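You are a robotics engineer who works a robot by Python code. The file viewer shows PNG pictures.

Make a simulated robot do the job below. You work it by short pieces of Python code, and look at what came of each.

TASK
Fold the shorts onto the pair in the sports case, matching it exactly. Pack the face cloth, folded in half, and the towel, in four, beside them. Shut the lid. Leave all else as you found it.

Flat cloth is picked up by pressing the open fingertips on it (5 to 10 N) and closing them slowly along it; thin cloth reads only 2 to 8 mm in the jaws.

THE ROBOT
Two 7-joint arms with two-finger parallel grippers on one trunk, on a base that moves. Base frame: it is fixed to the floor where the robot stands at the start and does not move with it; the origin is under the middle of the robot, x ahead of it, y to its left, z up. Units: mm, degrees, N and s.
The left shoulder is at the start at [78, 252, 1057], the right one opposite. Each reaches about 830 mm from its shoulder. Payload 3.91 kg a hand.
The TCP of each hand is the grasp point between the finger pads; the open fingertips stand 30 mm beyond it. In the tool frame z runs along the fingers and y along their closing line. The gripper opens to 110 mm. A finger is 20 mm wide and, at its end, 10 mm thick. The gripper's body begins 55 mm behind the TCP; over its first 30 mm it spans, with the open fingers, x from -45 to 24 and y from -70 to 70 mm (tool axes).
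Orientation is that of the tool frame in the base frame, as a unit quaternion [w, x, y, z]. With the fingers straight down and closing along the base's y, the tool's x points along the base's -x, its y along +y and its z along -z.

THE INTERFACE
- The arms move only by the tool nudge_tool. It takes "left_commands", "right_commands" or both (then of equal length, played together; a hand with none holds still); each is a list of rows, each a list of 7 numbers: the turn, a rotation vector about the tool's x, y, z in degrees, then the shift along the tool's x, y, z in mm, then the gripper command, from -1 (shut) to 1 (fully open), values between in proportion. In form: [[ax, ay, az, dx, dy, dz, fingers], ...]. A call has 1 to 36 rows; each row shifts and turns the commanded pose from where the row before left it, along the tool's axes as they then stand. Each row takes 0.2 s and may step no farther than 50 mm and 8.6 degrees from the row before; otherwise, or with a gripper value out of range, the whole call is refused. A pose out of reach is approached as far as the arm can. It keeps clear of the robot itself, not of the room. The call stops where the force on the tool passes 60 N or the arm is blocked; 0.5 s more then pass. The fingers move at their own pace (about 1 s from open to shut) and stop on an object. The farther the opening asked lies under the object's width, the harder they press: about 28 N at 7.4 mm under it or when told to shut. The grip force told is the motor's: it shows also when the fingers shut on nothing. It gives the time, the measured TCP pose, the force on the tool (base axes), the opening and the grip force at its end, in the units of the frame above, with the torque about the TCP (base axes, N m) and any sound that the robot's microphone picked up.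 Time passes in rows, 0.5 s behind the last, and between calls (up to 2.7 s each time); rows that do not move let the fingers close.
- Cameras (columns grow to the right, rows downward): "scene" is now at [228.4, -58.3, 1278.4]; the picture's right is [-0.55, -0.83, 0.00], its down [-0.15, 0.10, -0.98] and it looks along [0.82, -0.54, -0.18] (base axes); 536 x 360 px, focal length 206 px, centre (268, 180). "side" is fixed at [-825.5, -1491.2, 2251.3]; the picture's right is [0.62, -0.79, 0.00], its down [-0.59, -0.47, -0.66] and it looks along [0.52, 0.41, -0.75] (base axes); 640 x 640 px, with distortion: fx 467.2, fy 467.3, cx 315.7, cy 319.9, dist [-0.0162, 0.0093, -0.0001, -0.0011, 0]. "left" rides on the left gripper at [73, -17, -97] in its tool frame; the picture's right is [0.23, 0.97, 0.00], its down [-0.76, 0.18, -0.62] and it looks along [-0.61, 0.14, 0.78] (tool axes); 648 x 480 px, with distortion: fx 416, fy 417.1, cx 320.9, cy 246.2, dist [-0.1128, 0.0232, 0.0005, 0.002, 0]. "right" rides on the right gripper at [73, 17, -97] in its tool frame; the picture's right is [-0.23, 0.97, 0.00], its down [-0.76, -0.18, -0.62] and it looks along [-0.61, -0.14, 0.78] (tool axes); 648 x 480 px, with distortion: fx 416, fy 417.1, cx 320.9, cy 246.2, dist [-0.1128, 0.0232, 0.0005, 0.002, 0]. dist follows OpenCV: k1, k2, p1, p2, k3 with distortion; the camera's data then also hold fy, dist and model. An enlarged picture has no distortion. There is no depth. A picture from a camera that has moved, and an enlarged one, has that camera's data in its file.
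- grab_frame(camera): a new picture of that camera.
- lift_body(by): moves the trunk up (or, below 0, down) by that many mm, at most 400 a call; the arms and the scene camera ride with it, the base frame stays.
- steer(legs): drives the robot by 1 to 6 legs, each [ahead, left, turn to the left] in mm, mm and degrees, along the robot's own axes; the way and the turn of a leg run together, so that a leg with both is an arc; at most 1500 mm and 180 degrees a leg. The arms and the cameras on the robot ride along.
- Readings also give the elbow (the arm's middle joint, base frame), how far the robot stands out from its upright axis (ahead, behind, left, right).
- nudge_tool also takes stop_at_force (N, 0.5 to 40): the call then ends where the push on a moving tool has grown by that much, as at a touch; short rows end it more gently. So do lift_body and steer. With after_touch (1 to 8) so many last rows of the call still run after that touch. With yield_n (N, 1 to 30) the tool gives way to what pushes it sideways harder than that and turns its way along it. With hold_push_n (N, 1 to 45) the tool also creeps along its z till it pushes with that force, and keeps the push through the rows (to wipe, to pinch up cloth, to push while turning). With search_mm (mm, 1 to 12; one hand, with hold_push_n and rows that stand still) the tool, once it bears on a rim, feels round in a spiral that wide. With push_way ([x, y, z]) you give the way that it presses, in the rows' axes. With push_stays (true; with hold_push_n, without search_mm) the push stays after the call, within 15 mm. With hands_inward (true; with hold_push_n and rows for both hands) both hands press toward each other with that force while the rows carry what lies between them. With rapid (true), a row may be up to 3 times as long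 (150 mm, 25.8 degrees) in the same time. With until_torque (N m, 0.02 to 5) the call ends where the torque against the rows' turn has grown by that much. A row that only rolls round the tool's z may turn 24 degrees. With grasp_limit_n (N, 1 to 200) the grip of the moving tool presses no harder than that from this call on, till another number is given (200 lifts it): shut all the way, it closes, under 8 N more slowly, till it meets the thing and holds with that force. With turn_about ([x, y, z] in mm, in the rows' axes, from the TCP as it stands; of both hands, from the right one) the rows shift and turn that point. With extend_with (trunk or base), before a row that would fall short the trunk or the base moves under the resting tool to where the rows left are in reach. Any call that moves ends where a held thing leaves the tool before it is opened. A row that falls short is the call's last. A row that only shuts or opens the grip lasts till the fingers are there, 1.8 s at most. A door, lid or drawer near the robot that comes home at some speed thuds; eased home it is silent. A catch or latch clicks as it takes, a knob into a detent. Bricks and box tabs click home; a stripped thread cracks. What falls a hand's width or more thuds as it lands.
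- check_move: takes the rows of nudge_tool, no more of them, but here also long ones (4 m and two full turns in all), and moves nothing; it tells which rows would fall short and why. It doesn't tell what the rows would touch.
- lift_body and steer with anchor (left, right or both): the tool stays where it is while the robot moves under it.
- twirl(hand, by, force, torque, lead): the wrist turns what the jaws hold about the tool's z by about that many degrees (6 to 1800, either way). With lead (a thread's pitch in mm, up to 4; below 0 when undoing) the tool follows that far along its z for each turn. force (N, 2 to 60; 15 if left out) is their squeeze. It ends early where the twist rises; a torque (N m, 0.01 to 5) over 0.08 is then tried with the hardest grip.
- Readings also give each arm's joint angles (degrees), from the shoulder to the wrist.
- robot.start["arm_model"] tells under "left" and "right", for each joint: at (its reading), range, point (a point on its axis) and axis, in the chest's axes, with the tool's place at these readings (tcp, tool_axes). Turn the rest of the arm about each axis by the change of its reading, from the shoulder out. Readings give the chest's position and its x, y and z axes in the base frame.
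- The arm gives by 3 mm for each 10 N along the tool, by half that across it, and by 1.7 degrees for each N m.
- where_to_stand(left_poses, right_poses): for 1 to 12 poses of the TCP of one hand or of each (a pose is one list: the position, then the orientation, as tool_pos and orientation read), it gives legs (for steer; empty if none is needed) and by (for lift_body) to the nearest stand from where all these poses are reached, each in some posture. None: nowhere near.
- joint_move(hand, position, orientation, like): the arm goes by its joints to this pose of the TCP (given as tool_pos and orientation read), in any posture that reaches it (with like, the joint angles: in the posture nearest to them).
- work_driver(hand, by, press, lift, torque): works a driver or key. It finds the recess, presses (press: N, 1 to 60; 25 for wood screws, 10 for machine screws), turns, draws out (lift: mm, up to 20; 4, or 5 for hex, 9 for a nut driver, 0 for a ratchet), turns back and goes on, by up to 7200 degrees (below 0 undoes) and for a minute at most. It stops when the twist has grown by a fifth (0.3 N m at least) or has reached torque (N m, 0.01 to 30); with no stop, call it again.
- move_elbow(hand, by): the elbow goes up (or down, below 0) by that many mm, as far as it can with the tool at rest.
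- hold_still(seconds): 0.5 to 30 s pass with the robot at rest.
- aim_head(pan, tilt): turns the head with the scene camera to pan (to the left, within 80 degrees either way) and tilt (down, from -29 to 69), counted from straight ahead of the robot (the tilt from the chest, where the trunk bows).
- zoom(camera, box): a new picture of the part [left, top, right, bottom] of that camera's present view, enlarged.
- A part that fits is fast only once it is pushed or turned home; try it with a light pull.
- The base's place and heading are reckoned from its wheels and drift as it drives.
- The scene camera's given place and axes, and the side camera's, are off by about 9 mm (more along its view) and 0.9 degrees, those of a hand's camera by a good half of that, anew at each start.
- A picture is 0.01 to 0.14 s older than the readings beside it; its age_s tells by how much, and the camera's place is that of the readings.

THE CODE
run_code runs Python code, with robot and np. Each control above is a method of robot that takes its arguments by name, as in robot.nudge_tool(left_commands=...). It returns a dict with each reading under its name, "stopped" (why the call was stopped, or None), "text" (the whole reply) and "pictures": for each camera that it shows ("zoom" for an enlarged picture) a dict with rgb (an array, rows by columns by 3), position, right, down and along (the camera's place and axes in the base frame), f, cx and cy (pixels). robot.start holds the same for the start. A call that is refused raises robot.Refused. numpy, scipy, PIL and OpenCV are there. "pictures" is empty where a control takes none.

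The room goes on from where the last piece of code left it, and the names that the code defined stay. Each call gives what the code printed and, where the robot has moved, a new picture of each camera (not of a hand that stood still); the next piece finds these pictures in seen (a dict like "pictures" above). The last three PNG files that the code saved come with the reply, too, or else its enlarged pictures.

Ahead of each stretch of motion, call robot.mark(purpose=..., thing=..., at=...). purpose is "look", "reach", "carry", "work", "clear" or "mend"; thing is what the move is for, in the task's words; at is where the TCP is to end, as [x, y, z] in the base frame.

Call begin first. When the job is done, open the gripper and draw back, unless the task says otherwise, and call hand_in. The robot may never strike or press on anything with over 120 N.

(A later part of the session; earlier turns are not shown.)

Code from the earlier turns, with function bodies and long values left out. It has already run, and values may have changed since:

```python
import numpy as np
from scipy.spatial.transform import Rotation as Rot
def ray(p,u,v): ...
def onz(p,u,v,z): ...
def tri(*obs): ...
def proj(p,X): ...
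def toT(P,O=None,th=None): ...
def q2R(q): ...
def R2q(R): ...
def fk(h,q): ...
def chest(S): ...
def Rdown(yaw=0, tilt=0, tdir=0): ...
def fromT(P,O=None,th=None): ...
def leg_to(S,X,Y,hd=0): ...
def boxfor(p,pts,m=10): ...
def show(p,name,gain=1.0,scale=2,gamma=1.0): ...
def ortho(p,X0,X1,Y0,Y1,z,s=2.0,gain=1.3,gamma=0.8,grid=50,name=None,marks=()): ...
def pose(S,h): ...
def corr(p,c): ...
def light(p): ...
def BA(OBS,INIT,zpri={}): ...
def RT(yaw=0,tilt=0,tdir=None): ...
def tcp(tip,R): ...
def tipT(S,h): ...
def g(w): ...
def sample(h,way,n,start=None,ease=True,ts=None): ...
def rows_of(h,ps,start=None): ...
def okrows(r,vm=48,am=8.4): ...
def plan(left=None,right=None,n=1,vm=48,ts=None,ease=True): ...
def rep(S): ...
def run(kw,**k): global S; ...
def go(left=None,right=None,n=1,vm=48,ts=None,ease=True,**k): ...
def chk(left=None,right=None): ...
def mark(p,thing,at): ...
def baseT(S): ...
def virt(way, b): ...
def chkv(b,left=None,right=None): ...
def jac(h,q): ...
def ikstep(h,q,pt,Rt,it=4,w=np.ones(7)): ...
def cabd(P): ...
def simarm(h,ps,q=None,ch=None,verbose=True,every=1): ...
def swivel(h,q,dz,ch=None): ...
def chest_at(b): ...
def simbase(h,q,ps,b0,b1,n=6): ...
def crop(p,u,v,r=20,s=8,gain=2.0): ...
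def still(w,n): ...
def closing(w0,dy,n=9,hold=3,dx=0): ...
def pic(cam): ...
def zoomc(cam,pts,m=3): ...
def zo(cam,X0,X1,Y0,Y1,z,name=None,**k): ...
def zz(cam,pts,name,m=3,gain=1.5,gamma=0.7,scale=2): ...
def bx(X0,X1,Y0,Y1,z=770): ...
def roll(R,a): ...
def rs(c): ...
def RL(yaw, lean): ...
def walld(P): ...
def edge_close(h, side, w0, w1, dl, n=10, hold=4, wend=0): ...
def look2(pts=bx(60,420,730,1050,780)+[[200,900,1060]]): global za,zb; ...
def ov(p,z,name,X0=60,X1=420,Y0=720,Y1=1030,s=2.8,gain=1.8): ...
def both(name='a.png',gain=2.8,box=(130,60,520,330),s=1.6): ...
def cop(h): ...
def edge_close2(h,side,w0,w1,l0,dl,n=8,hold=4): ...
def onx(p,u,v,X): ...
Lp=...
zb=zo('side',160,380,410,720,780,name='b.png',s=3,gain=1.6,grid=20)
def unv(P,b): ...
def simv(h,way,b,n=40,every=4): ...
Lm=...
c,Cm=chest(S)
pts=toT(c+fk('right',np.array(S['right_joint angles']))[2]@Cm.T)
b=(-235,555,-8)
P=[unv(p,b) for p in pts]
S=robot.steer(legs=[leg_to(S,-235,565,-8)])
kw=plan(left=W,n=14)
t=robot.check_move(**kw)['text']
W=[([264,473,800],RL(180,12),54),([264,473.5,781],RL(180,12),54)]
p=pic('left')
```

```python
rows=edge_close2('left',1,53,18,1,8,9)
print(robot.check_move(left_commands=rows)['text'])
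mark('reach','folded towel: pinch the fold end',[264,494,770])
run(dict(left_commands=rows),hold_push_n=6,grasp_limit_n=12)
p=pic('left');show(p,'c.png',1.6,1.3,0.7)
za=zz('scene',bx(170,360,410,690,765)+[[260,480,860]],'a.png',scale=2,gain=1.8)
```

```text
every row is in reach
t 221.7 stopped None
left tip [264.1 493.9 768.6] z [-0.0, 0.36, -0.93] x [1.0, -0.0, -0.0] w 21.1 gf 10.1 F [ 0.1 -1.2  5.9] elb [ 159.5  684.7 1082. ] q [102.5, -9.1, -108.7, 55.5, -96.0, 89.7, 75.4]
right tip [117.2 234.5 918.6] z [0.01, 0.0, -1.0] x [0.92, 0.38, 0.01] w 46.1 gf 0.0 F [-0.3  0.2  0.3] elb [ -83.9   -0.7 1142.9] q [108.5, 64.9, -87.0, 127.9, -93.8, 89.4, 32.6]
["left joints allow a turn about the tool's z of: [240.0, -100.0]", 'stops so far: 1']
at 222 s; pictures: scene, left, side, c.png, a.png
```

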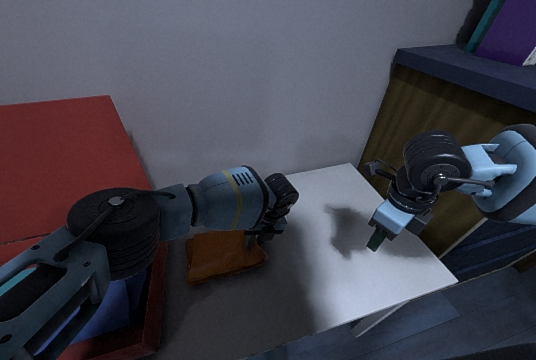

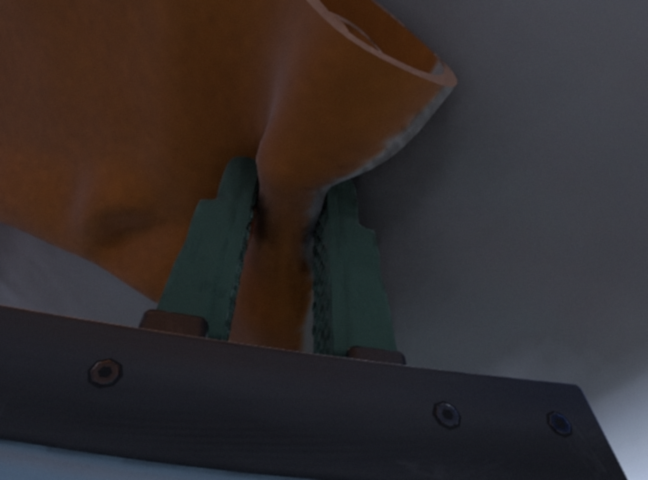

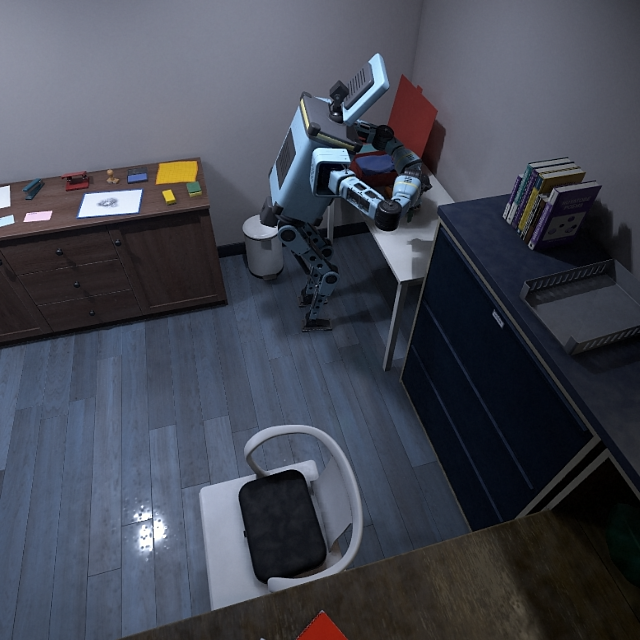

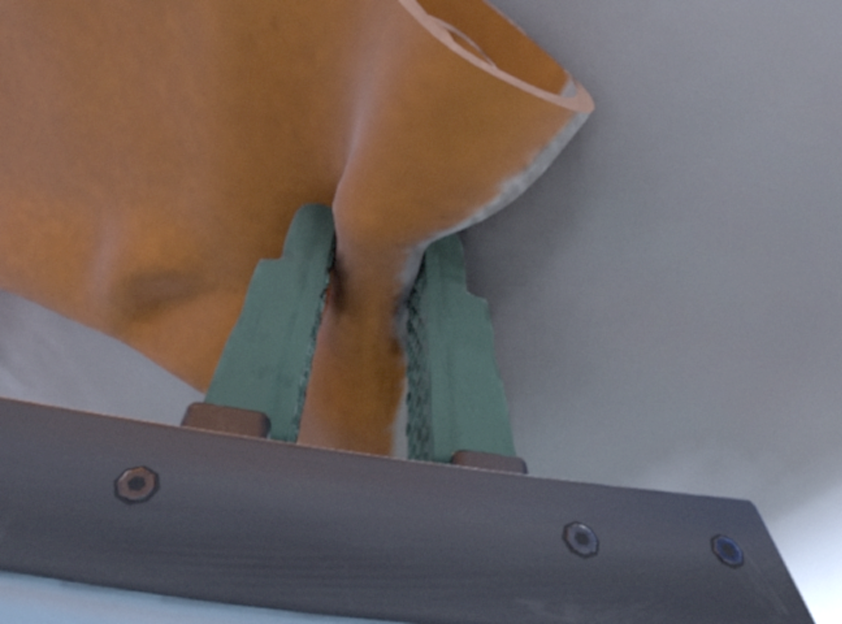

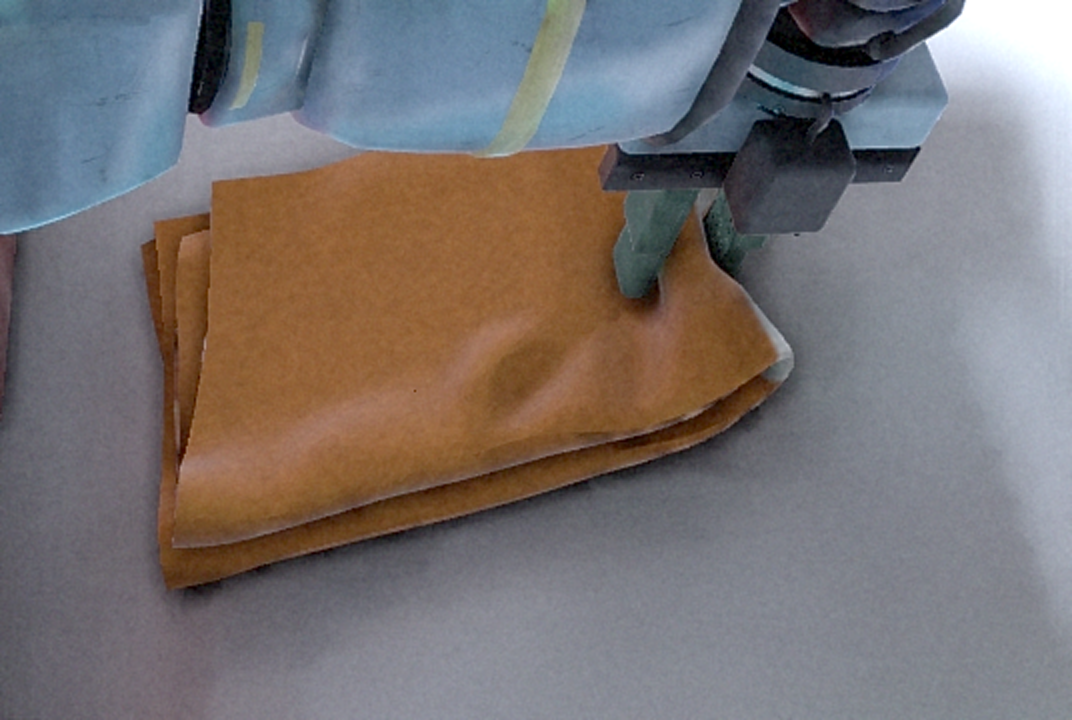

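```python
W=[([264,520,835],RL(180,16),0),([265,590,935],RL(180,8),0),([268,640,1010],RL(175,2),0),([272,680,1068],RL(160,0),0)]
kw=plan(left=W,n=17);t=robot.check_move(**kw)['text'];print(t)
assert 'every row' in t
mark('carry','folded towel',W[-1][0]);run(kw)
p=pic('left');show(p,'c.png',1.6,1.3,0.7)
look2(bx(150,380,560,800,765)+bx(150,380,560,800,1100))
```

```text
every row is in reach
t 225.6 stopped None
left tip [ 270.2  681.3 1066.3] z [0.01, 0.01, -1.0] x [0.94, -0.34, 0.01] w 17.3 gf 9.8 F [-0.  -0.1 -0.6] elb [ 149.2  958.7 1225.9] q [128.4, 39.5, -85.9, 102.5, -77.2, 100.2, 52.5]
right tip [117.4 234.5 918.5] z [0.01, 0.0, -1.0] x [0.92, 0.38, 0.01] w 46.1 gf 0.1 F [-0.1  0.1  0.2] elb [ -83.9   -0.4 1141.9] q [108.6, 65.0, -86.9, 127.9, -93.7, 89.5, 32.6]
["left joints allow a turn about the tool's z of: [220.0, -120.0]", 'stops so far: 1']
at 226 s; pictures: scene, left, side, c.png, b.png, a.png
```

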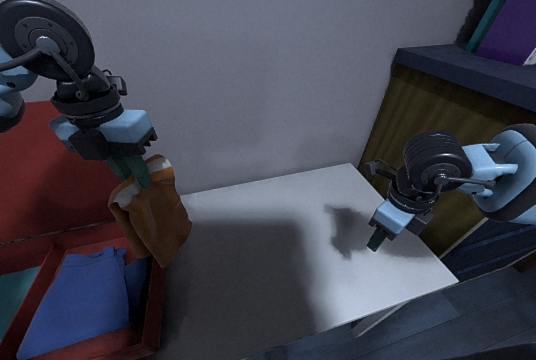

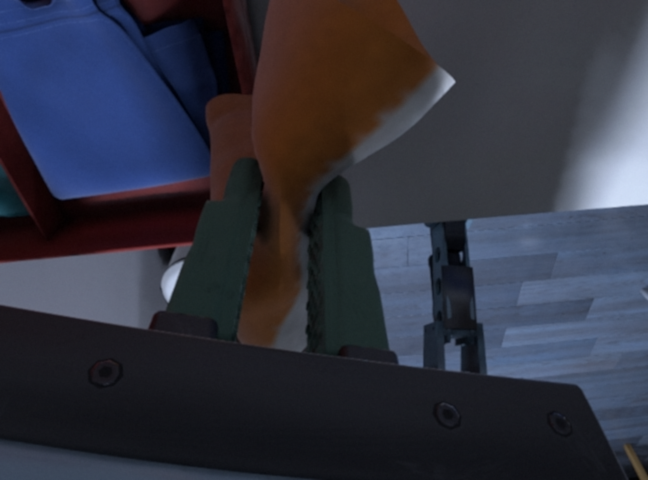

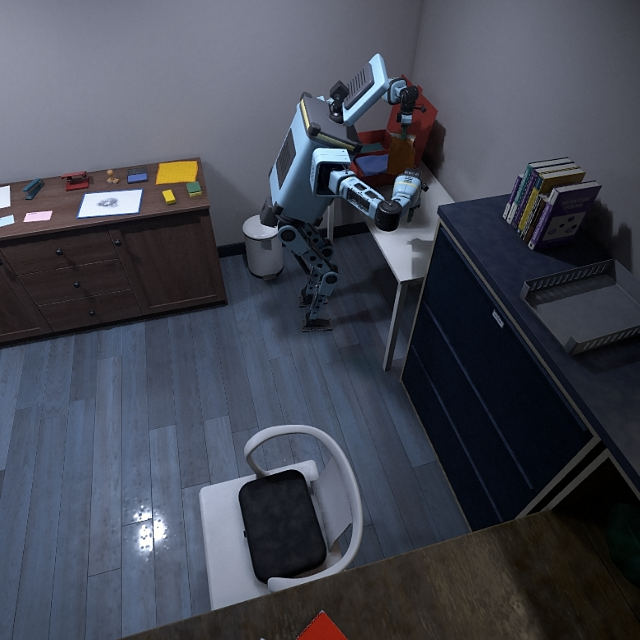

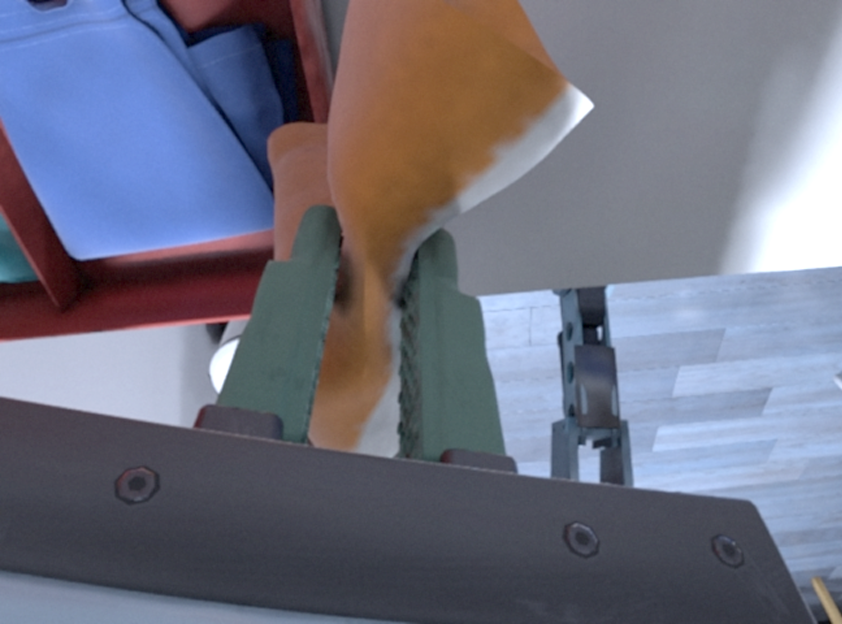

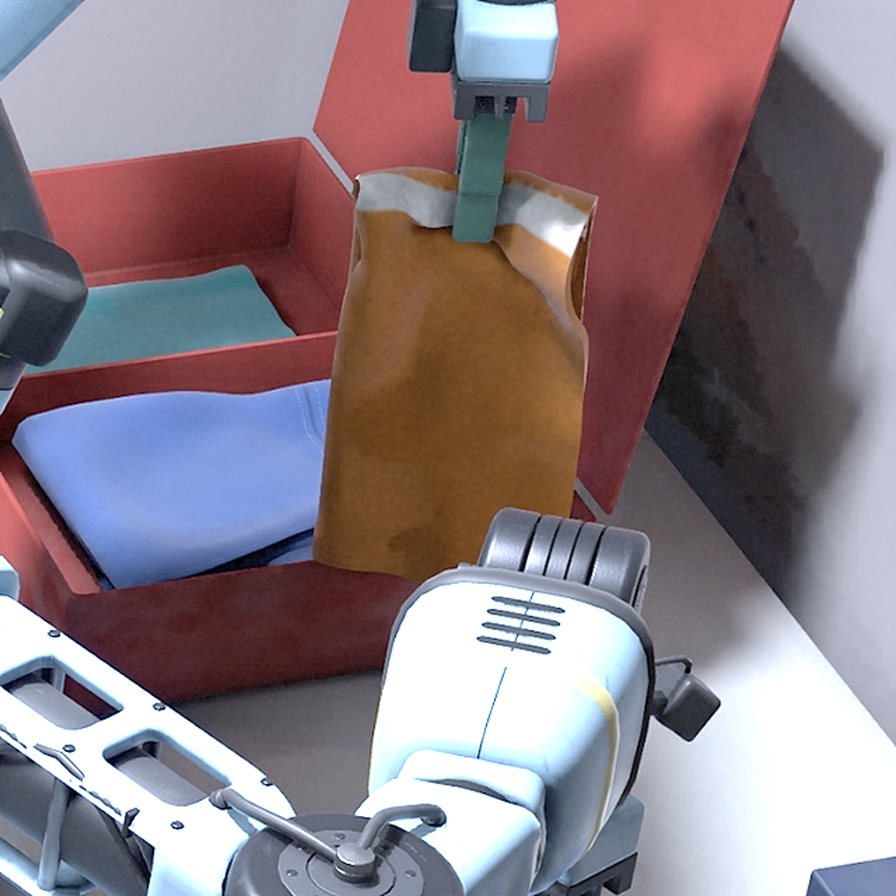

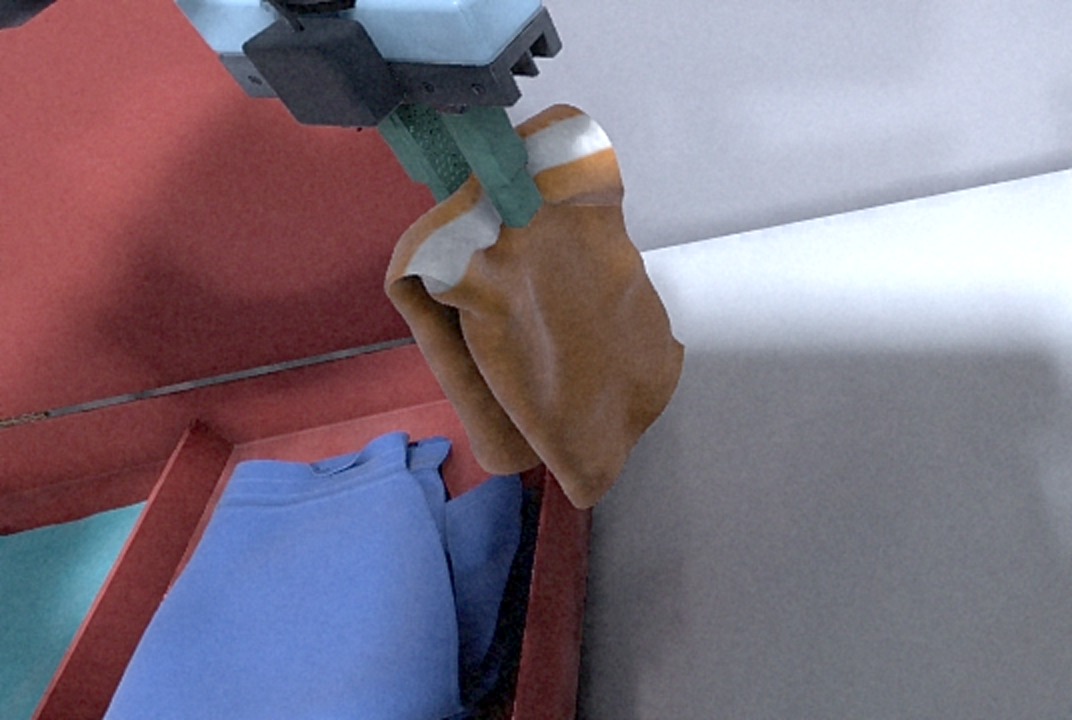

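```python
def tT(*a):
    P,e=tri(*a);return toT(P).round(1),e
print(tT((zb,315/1.4,560/1.4),(za,585/2,507/2)))
print(tT((p,272/1.3,135/1.3),(za,490/2,470/2)))
print(tT((zb,597/1.4,197/1.4),(za,610/2,140/2)))
print(tT((zb,356/1.4,182/1.4),(za,400/2,277/2)))
print(tT((zb,303/1.4,138/1.4),(za,0,0))[1])
for z in(842,): print(toT(onz(zb,303/1.4,138/1.4,z)), toT(onz(zb,72/1.4,597/1.4,z)))
for uv in [(247,266),(297,335),(90,288)]: print(toT(onz(zb,uv[0]/1.4,uv[1]/1.4,772)))
```

```text
(array([214.6, 700.9, 864.9]), [1.0, 1.0])
(array([245.6, 756.9, 881.6]), [2.3, 2.3])
(array([ 304.9,  625.6, 1091.5]), [14.3, 14.3])
(array([ 208.2,  696.4, 1092.2]), [0.7, 0.7])
[53.3, 53.3]
[ 406.2 1201.5  842. ] [ 84.7 736.  842. ]
[ 366.8 1177.9  772. ]
[ 366.6 1087.7  772. ]
[ 258.3 1178.3  772. ]
at 226 s; pictures: none, as the robot has not moved
```

```python
W=[([280,790,1072],RL(140,0),0),([305,1000,1072],RL(105,0),0),([322,1110,1066],RL(90,0),0),([326,1118,1035],RL(90,0),0)]
kw=plan(left=W,n=22);t=robot.check_move(**kw)['text'];print(t)
assert 'every row' in t
simarm('left',sample('left',W,12),every=3)
mark('carry','folded towel',W[-1][0]);run(kw)
S=robot.aim_head(pan=40,tilt=38)
p=pic('left');show(p,'c.png',1.6,1.3,0.7)
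look2(bx(80,420,1000,1210,765)+bx(250,420,1000,1210,1080))
```

```text
every row is in reach
0 elb [ 139.9  976.5 1222.7] cab 747 err 0 [128.  43. -85. 103. -77. 101.  45.]
3 elb [  91.  1043.1 1207.2] cab 858 err 0 [128.  58. -84. 103. -79. 105.  11.]
6 elb [  37.3 1088.2 1192.6] cab 872 err 0 [127.  70. -83.  93. -85. 108. -36.]
9 elb [  25.7 1095.5 1190.8] cab 872 err 0 [128.  72. -84.  70. -92. 109. -81.]
11 elb [  26.8 1095.7 1182.6] cab 872 err 0 [124.  72. -85.  66. -93. 104. -88.]
t 232.2 stopped None
left tip [ 325.2 1117.2 1032.4] z [-0.0, 0.0, -1.0] x [-0.0, -1.0, -0.0] w 15.1 gf 9.7 F [ 0.1 -0.2 -0.6] elb [  26.7 1095.3 1181. ] q [122.3, 72.3, -83.2, 66.3, -93.5, 104.2, -88.5]
right tip [117.5 234.7 918.6] z [0.01, 0.0, -1.0] x [0.92, 0.38, 0.01] w 46.1 gf 0.1 F [-0.1 -0.1  0.2] elb [ -84.    -0.5 1143.1] q [108.4, 64.9, -87.1, 127.8, -93.8, 89.3, 32.5]
["left joints allow a turn about the tool's z of: [80.0, -260.0]", 'stops so far: 1']
at 234 s; pictures: scene, left, side, c.png, b.png, a.png
```

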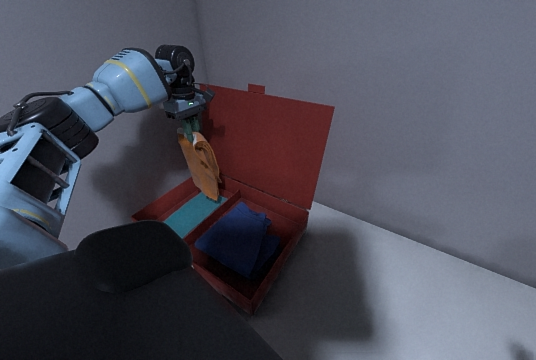

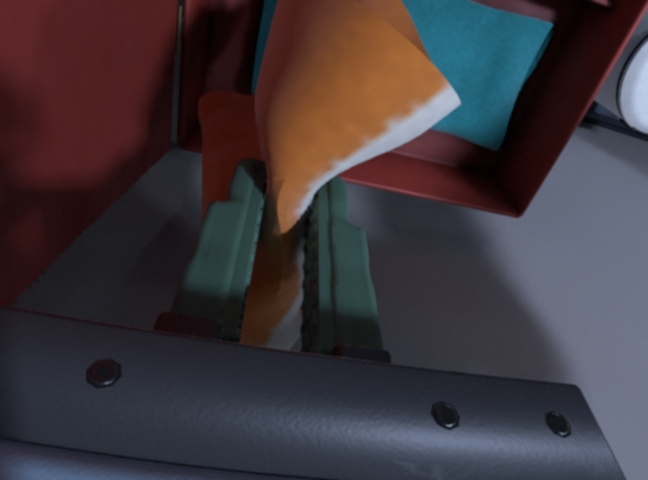

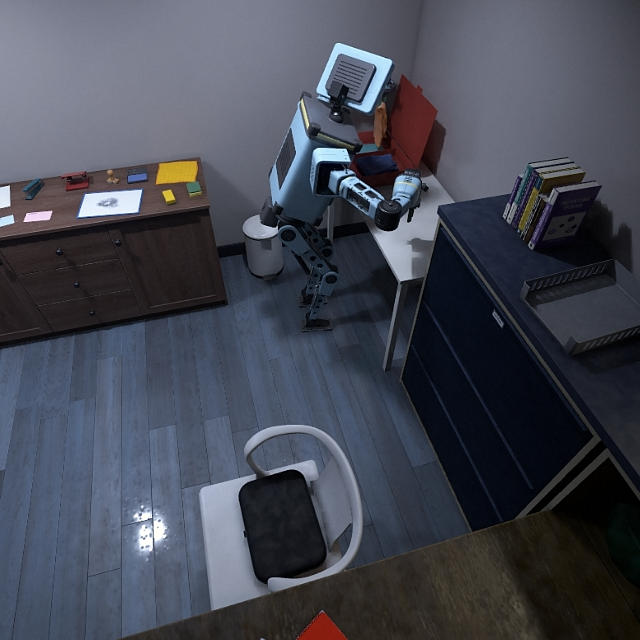

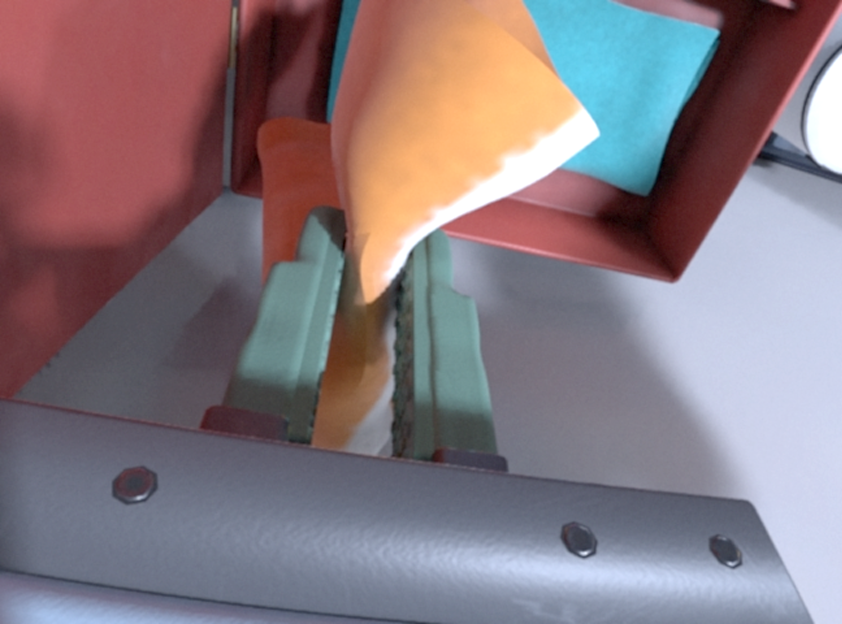

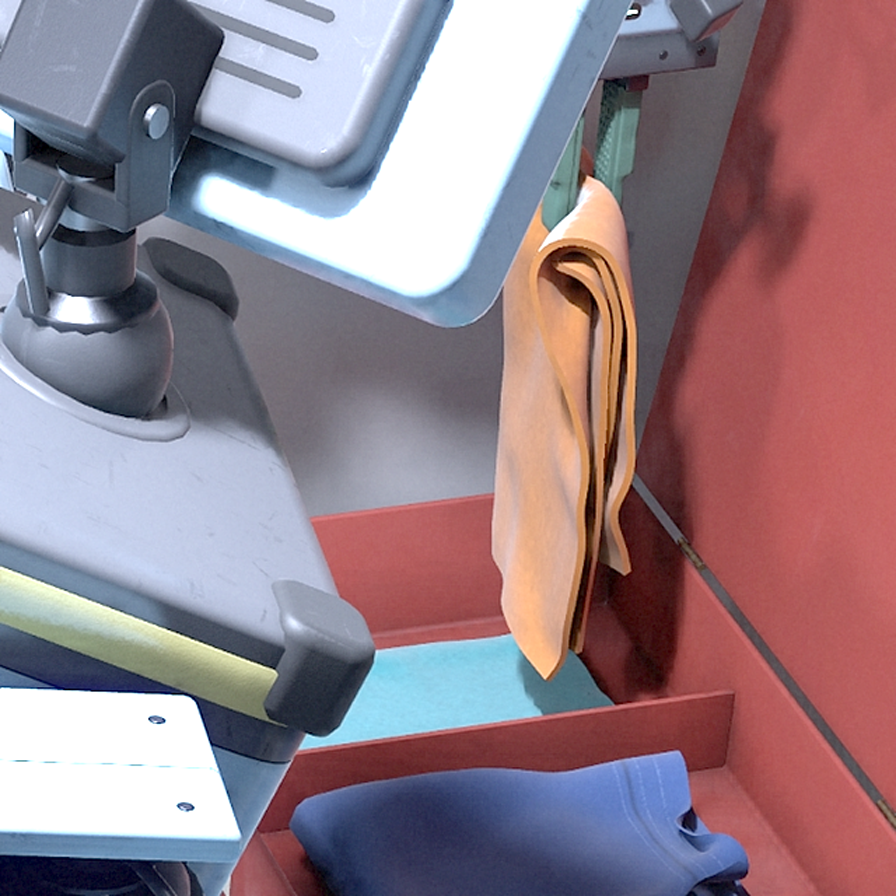

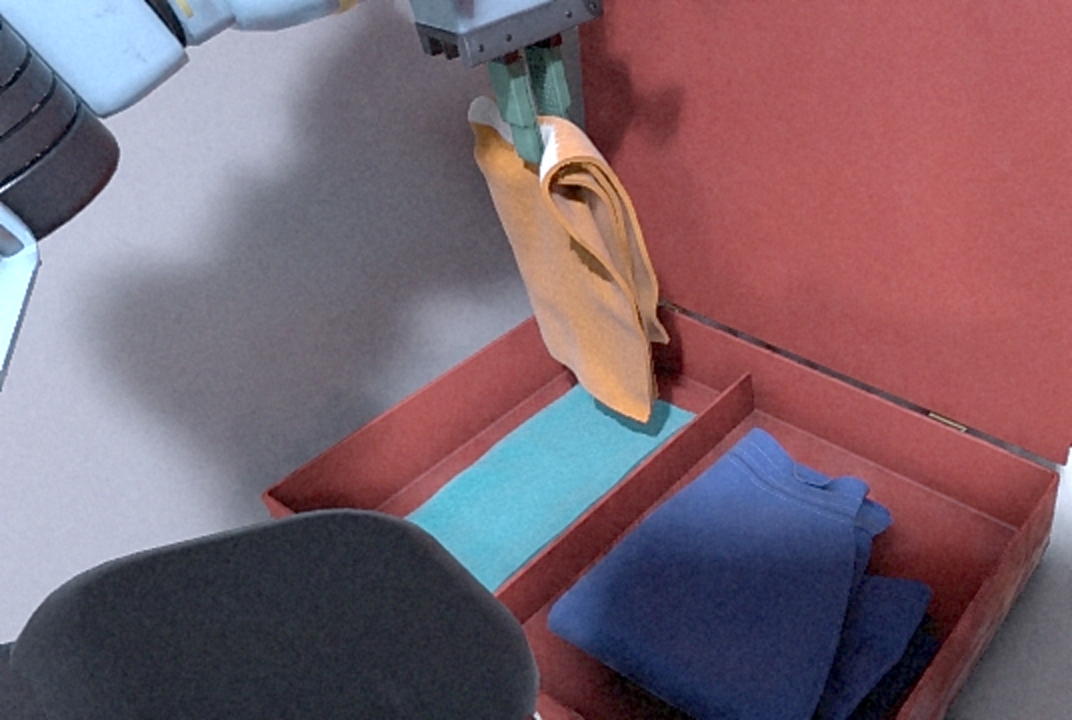

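```python
print(tT((zb,548/1.4,678/1.4),(za,645/2,421/2)))
print(tT((zb,626/1.4,573/1.4),(za,665/2,342/2)))
print(tT((zb,493/1.4,555/1.4),(za,552/2,355/2)))
print(tT((zb,733/1.4,693/1.4),(za,751/2,375/2)))
print(tT((zb,540/1.4,255/1.4),(za,543/2,175/2)))
print(toT(onz(p,262/1.3,128/1.3,845)), toT(onz(p,677/1.3,280/1.3,842)), toT(onz(p,232/1.3,192/1.3,842)))
ortho(p,60,440,980,1240,775,s=2.5,gain=1.6,grid=20,name='c.png')
```

```text
(array([ 307.6, 1053.4,  813.7]), [1.2, 1.2])
(array([ 349.6, 1060.3,  864.7]), [1.1, 1.1])
(array([ 318.9, 1171.8,  823.2]), [0.8, 0.8])
(array([ 403.4, 1020.4,  808.1]), [1.6, 1.6])
(array([ 288. , 1077.3, 1039.1]), [0.9, 0.9])
[ 393.3 1165.4  845. ] [  95.1 1209.9  842. ] [ 409.9 1212.2  842. ]
at 234 s; pictures: c.png
```

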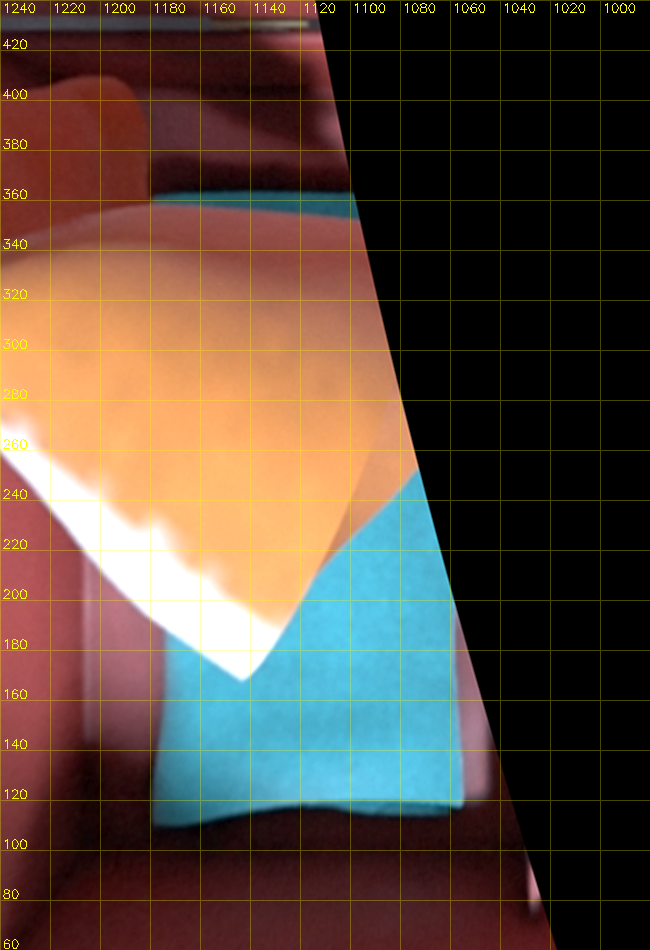

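```python
W=[([334,1118,1010],RL(90,0),0),([363,1118,1002],RL(90,0),0),([358,1118,991],RL(90,0),0),([332,1118,975],RL(90,0),0),([293,1118,940],RL(90,2),0),([245,1118,888],RL(90,6),0)]
kw=plan(left=W,n=18,ts=[0,3,6,8,11,14,18],ease=False);t=robot.check_move(**kw)['text'];print(t)
assert 'every row' in t
mark('carry','folded towel',[168,1118,797]);run(kw)
p=pic('left');show(p,'c.png',1.6,1.3,0.7)
look2(bx(80,420,1000,1210,765)+bx(200,420,1000,1210,940))
```

```text
every row is in reach
t 237.9 stopped None
left tip [ 245.7 1117.8  887.8] z [0.1, -0.01, -0.99] x [-0.0, -1.0, 0.01] w 14.9 gf 11.1 F [ 0.2  0.  -0.4] elb [ -81.3 1136.4 1156. ] q [106.7, 92.6, -91.4, 93.7, -90.9, 74.7, -80.9]
right tip [117.5 234.6 918.5] z [0.01, 0.0, -1.0] x [0.92, 0.38, 0.01] w 46.1 gf 0.1 F [-0.1 -0.1  0.1] elb [ -84.    -0.5 1143.1] q [108.5, 65.0, -87.0, 127.9, -93.8, 89.4, 32.6]
["left joints allow a turn about the tool's z of: [90.0, -250.0]", 'stops so far: 1']
at 238 s; pictures: scene, left, side, c.png, b.png, a.png
```

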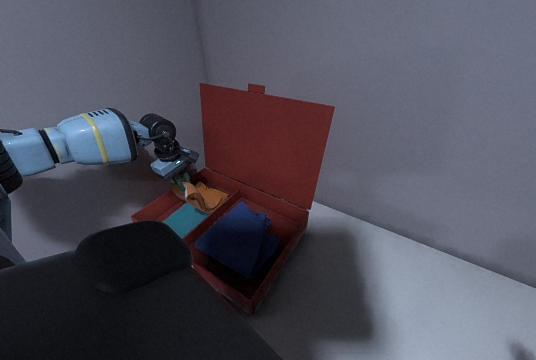

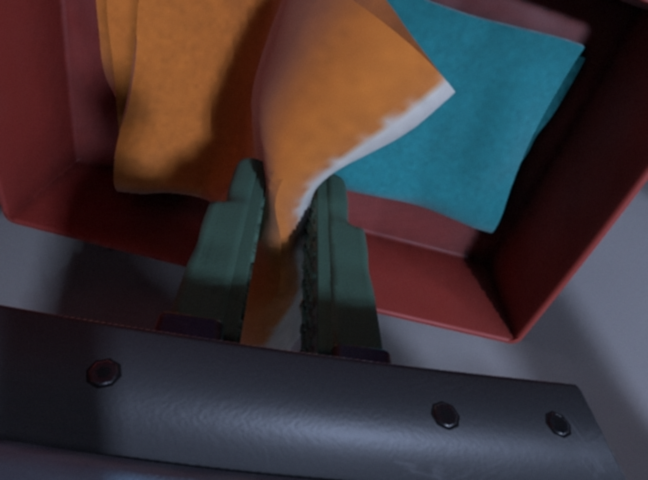

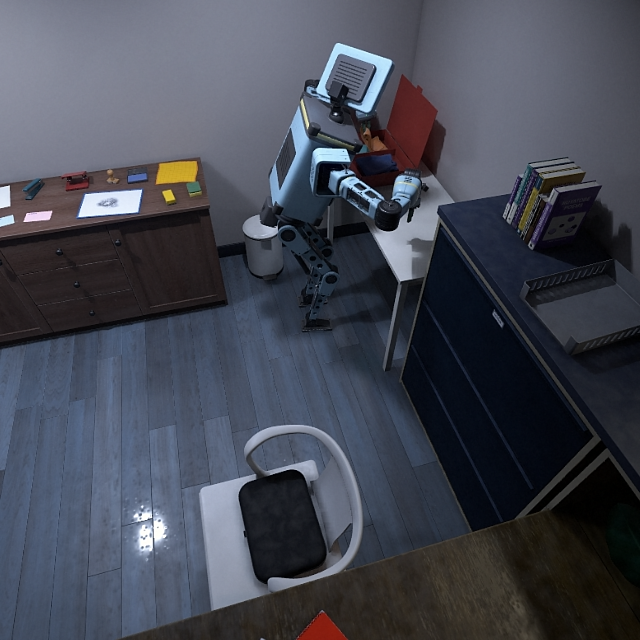

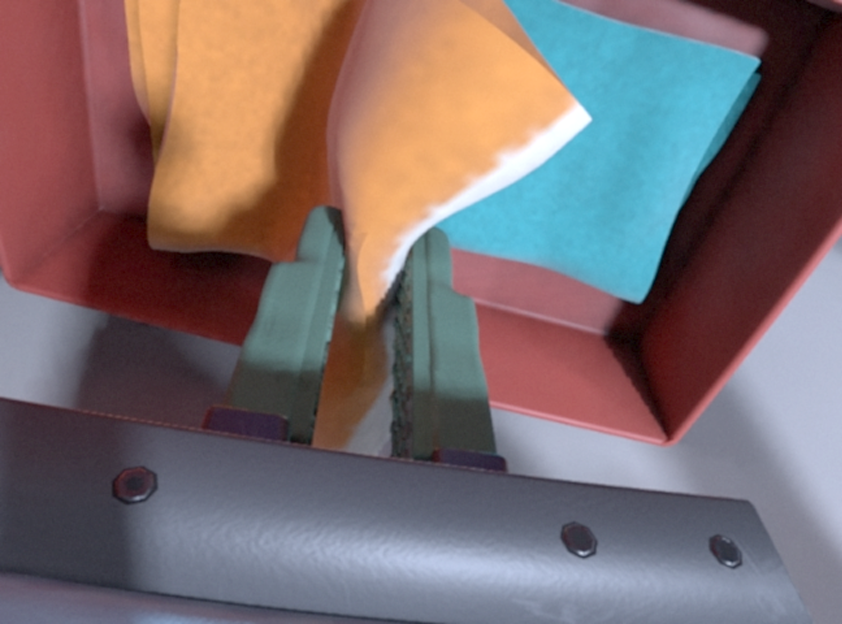

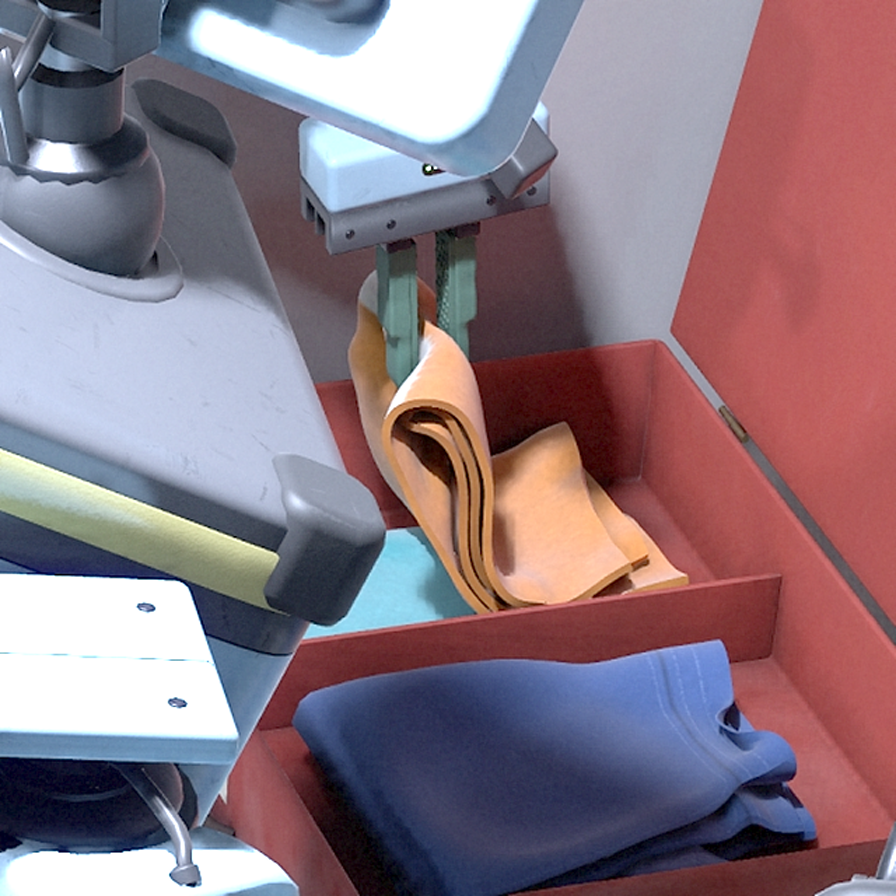

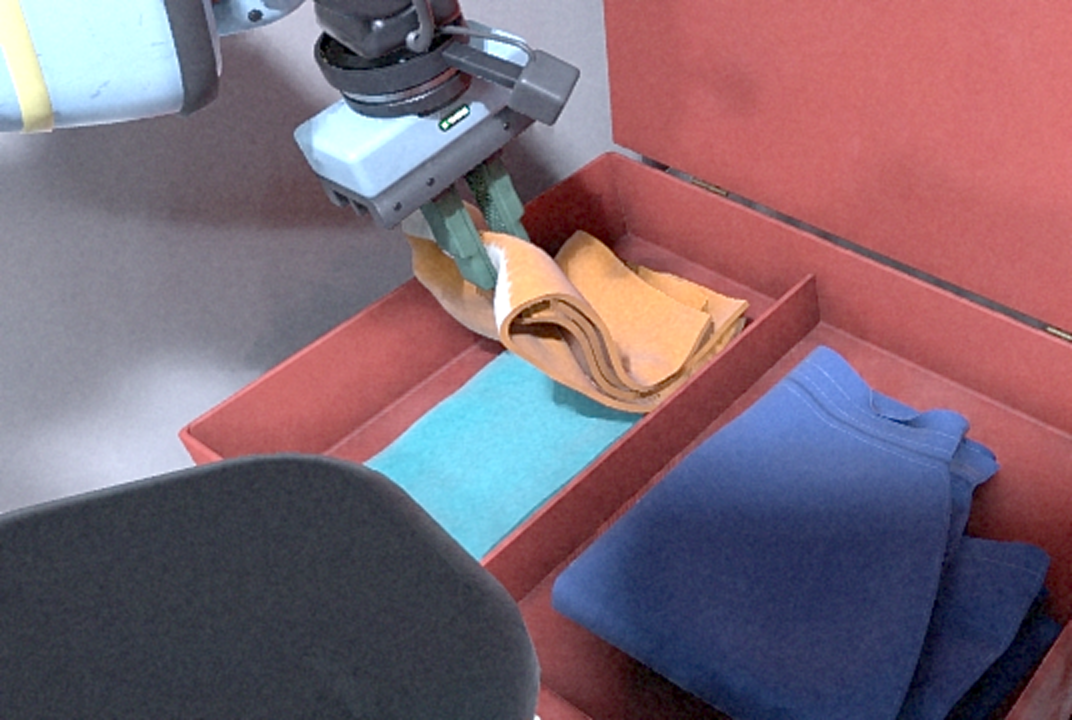

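```python
print(tT((zb,688/1.4,579/1.4),(za,746/2,303/2)))
print(tT((zb,648/1.4,556/1.4),(za,710/2,297/2)))
print(tT((zb,632/1.4,566/1.4),(za,711/2,318/2)))
print(tT((zb,566/1.4,423/1.4),(za,580/2,232/2)))
print(tT((zb,780/1.4,576/1.4),(za,816/2,276/2)))
ortho(p,60,440,980,1240,785,s=2.5,gain=1.6,grid=20,name='c.png')
```

```text
(array([ 369.4, 1053.6,  794.6]), [1.2, 1.2])
(array([ 356.2, 1073.7,  799.1]), [0.0, 0.0])
(array([ 337.8, 1053.9,  805.9]), [1.4, 1.4])
(array([ 352.6, 1188.3,  810.7]), [1.8, 1.8])
(array([ 402.7, 1018.8,  809.9]), [1.2, 1.2])
at 238 s; pictures: c.png
```

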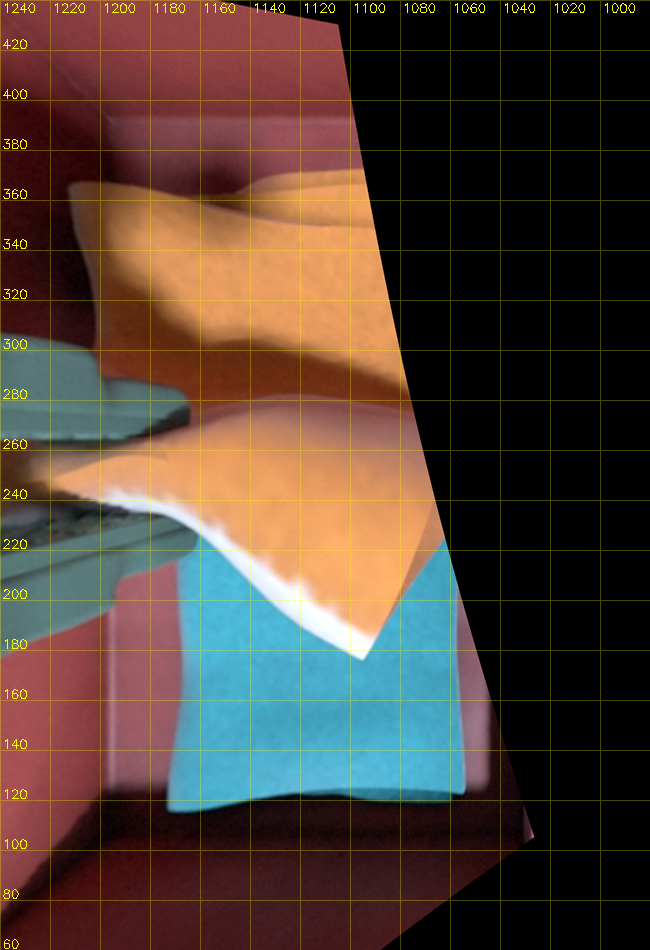

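```python
W=[([205,1115,845],RL(90,11),0),([176,1113,797],RL(90,15),0)]
kw=plan(left=W,n=9);t=robot.check_move(**kw)['text'];print(t)
assert 'every row' in t
mark('carry','folded towel',W[-1][0]);run(kw)
p=pic('left');show(p,'c.png',1.6,1.3,0.7)
look2(bx(80,420,1000,1210,765)+bx(100,420,1000,1210,900))
```

```text
every row is in reach
t 240.1 stopped None
left tip [ 175.3 1113.1  797.6] z [0.26, 0.01, -0.96] x [0.0, -1.0, -0.0] w 14.9 gf 10.0 F [ 0.2  0.2 -0.2] elb [-148.9 1142.1 1163.1] q [101.4, 103.8, -107.1, 107.6, -101.4, 45.9, -74.0]
right tip [117.3 234.5 918.6] z [0.01, 0.0, -1.0] x [0.92, 0.38, 0.01] w 46.1 gf 0.0 F [0.2 0.1 0.2] elb [ -84.    -0.5 1143.1] q [108.3, 64.9, -87.1, 127.8, -93.9, 89.3, 32.5]
["left joints allow a turn about the tool's z of: [90.0, -250.0]", 'stops so far: 1']
at 240 s; pictures: scene, left, side, c.png, b.png, a.png
```

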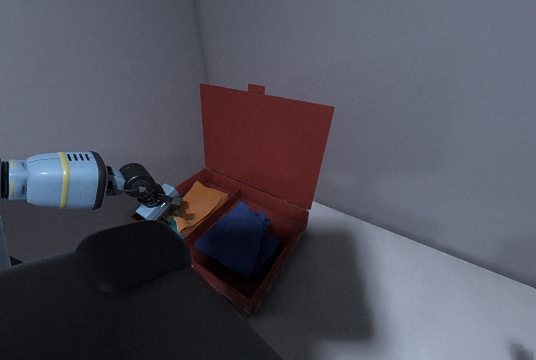

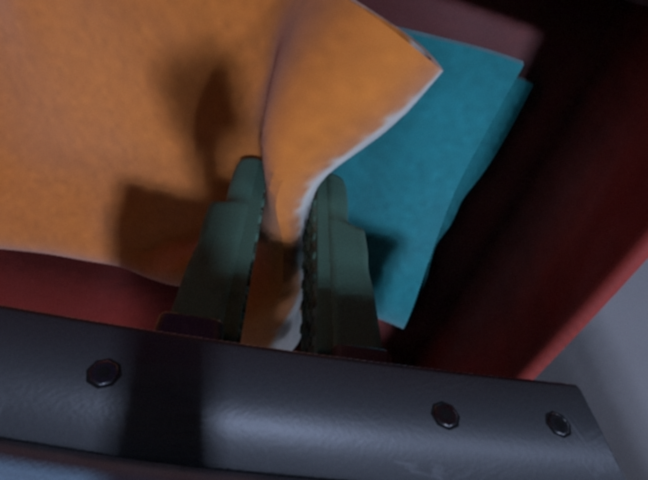

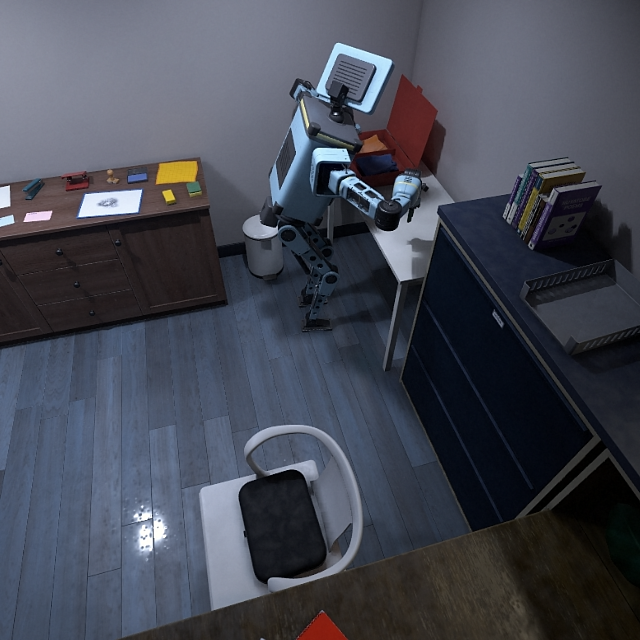

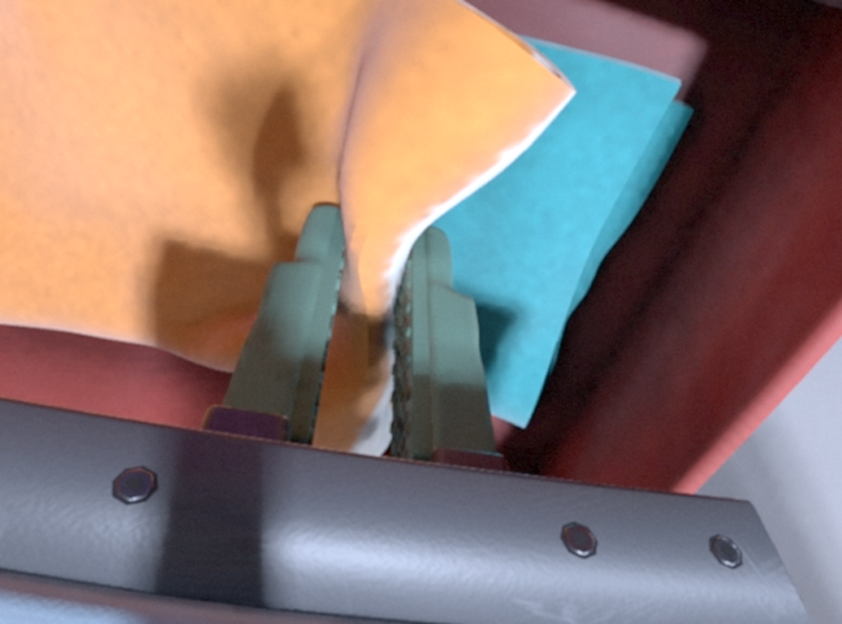

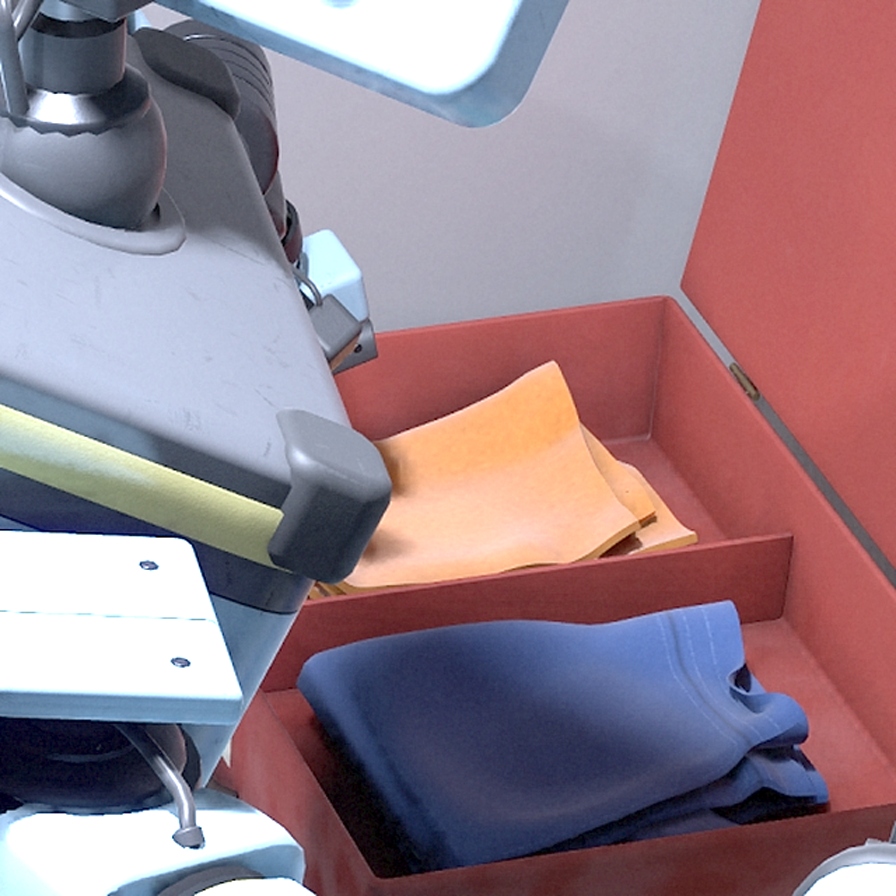

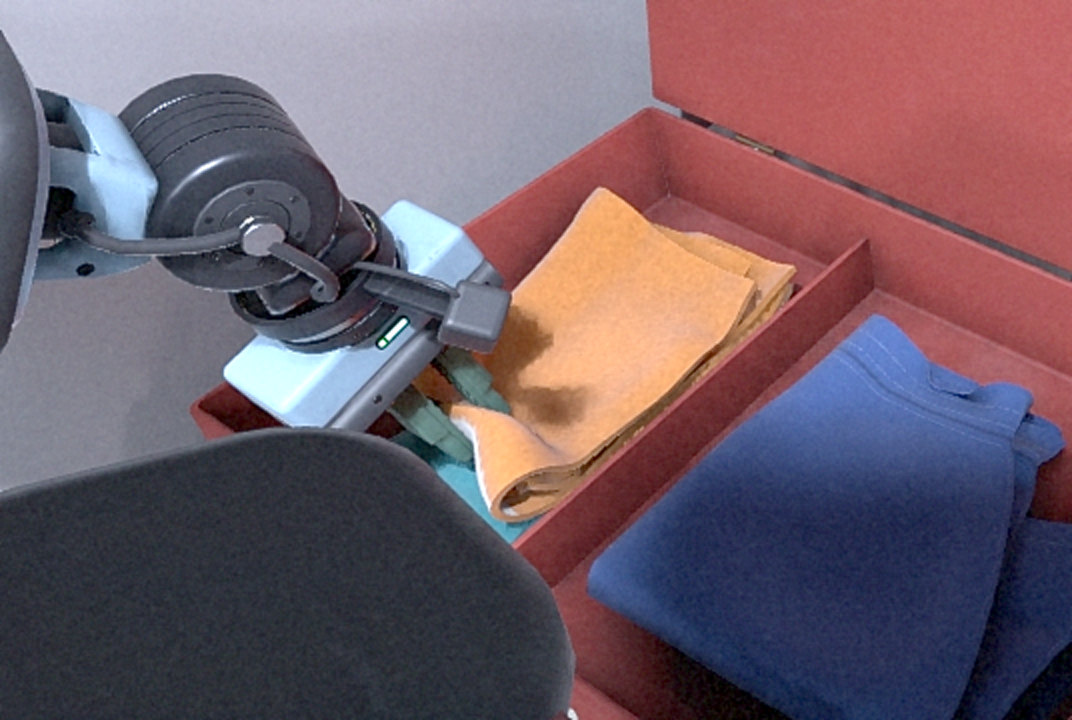

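```python
W=[([160,1113,799],RL(90,11),48),([152,1113,806],RL(90,7),52),([158,1112,860],RL(90,3),52),([190,1105,950],RL(90,0),52)]
kw=plan(left=W,n=13,ts=[0,3,6,9,13],ease=False);t=robot.check_move(**kw)['text'];print(t)
assert 'every row' in t
mark('clear','folded towel',W[-1][0]);run(kw)
p=pic('left');ortho(p,60,440,980,1240,790,s=2.5,gain=1.4,grid=20,name='c.png')
look2(bx(80,420,730,1210,765)+bx(100,420,730,1210,860))
```

```text
every row is in reach
t 243.2 stopped None
left tip [ 190.9 1104.3  949.6] z [-0.0, -0.0, -1.0] x [-0.01, -1.0, 0.0] w 51.8 gf 0.0 F [ 0.2 -0.1  0.2] elb [-115.4 1140.7 1165.9] q [107.5, 98.5, -82.1, 102.8, -88.6, 90.8, -78.0]
right tip [117.4 234.5 918.4] z [0.0, 0.0, -1.0] x [0.92, 0.38, 0.0] w 46.1 gf 0.1 F [ 0.1 -0.1  0. ] elb [ -84.    -0.5 1143.1] q [108.5, 64.9, -87.0, 127.9, -93.8, 89.4, 32.6]
["left joints allow a turn about the tool's z of: [90.0, -250.0]", 'stops so far: 1']
at 243 s; pictures: scene, left, side, c.png, b.png, a.png
```

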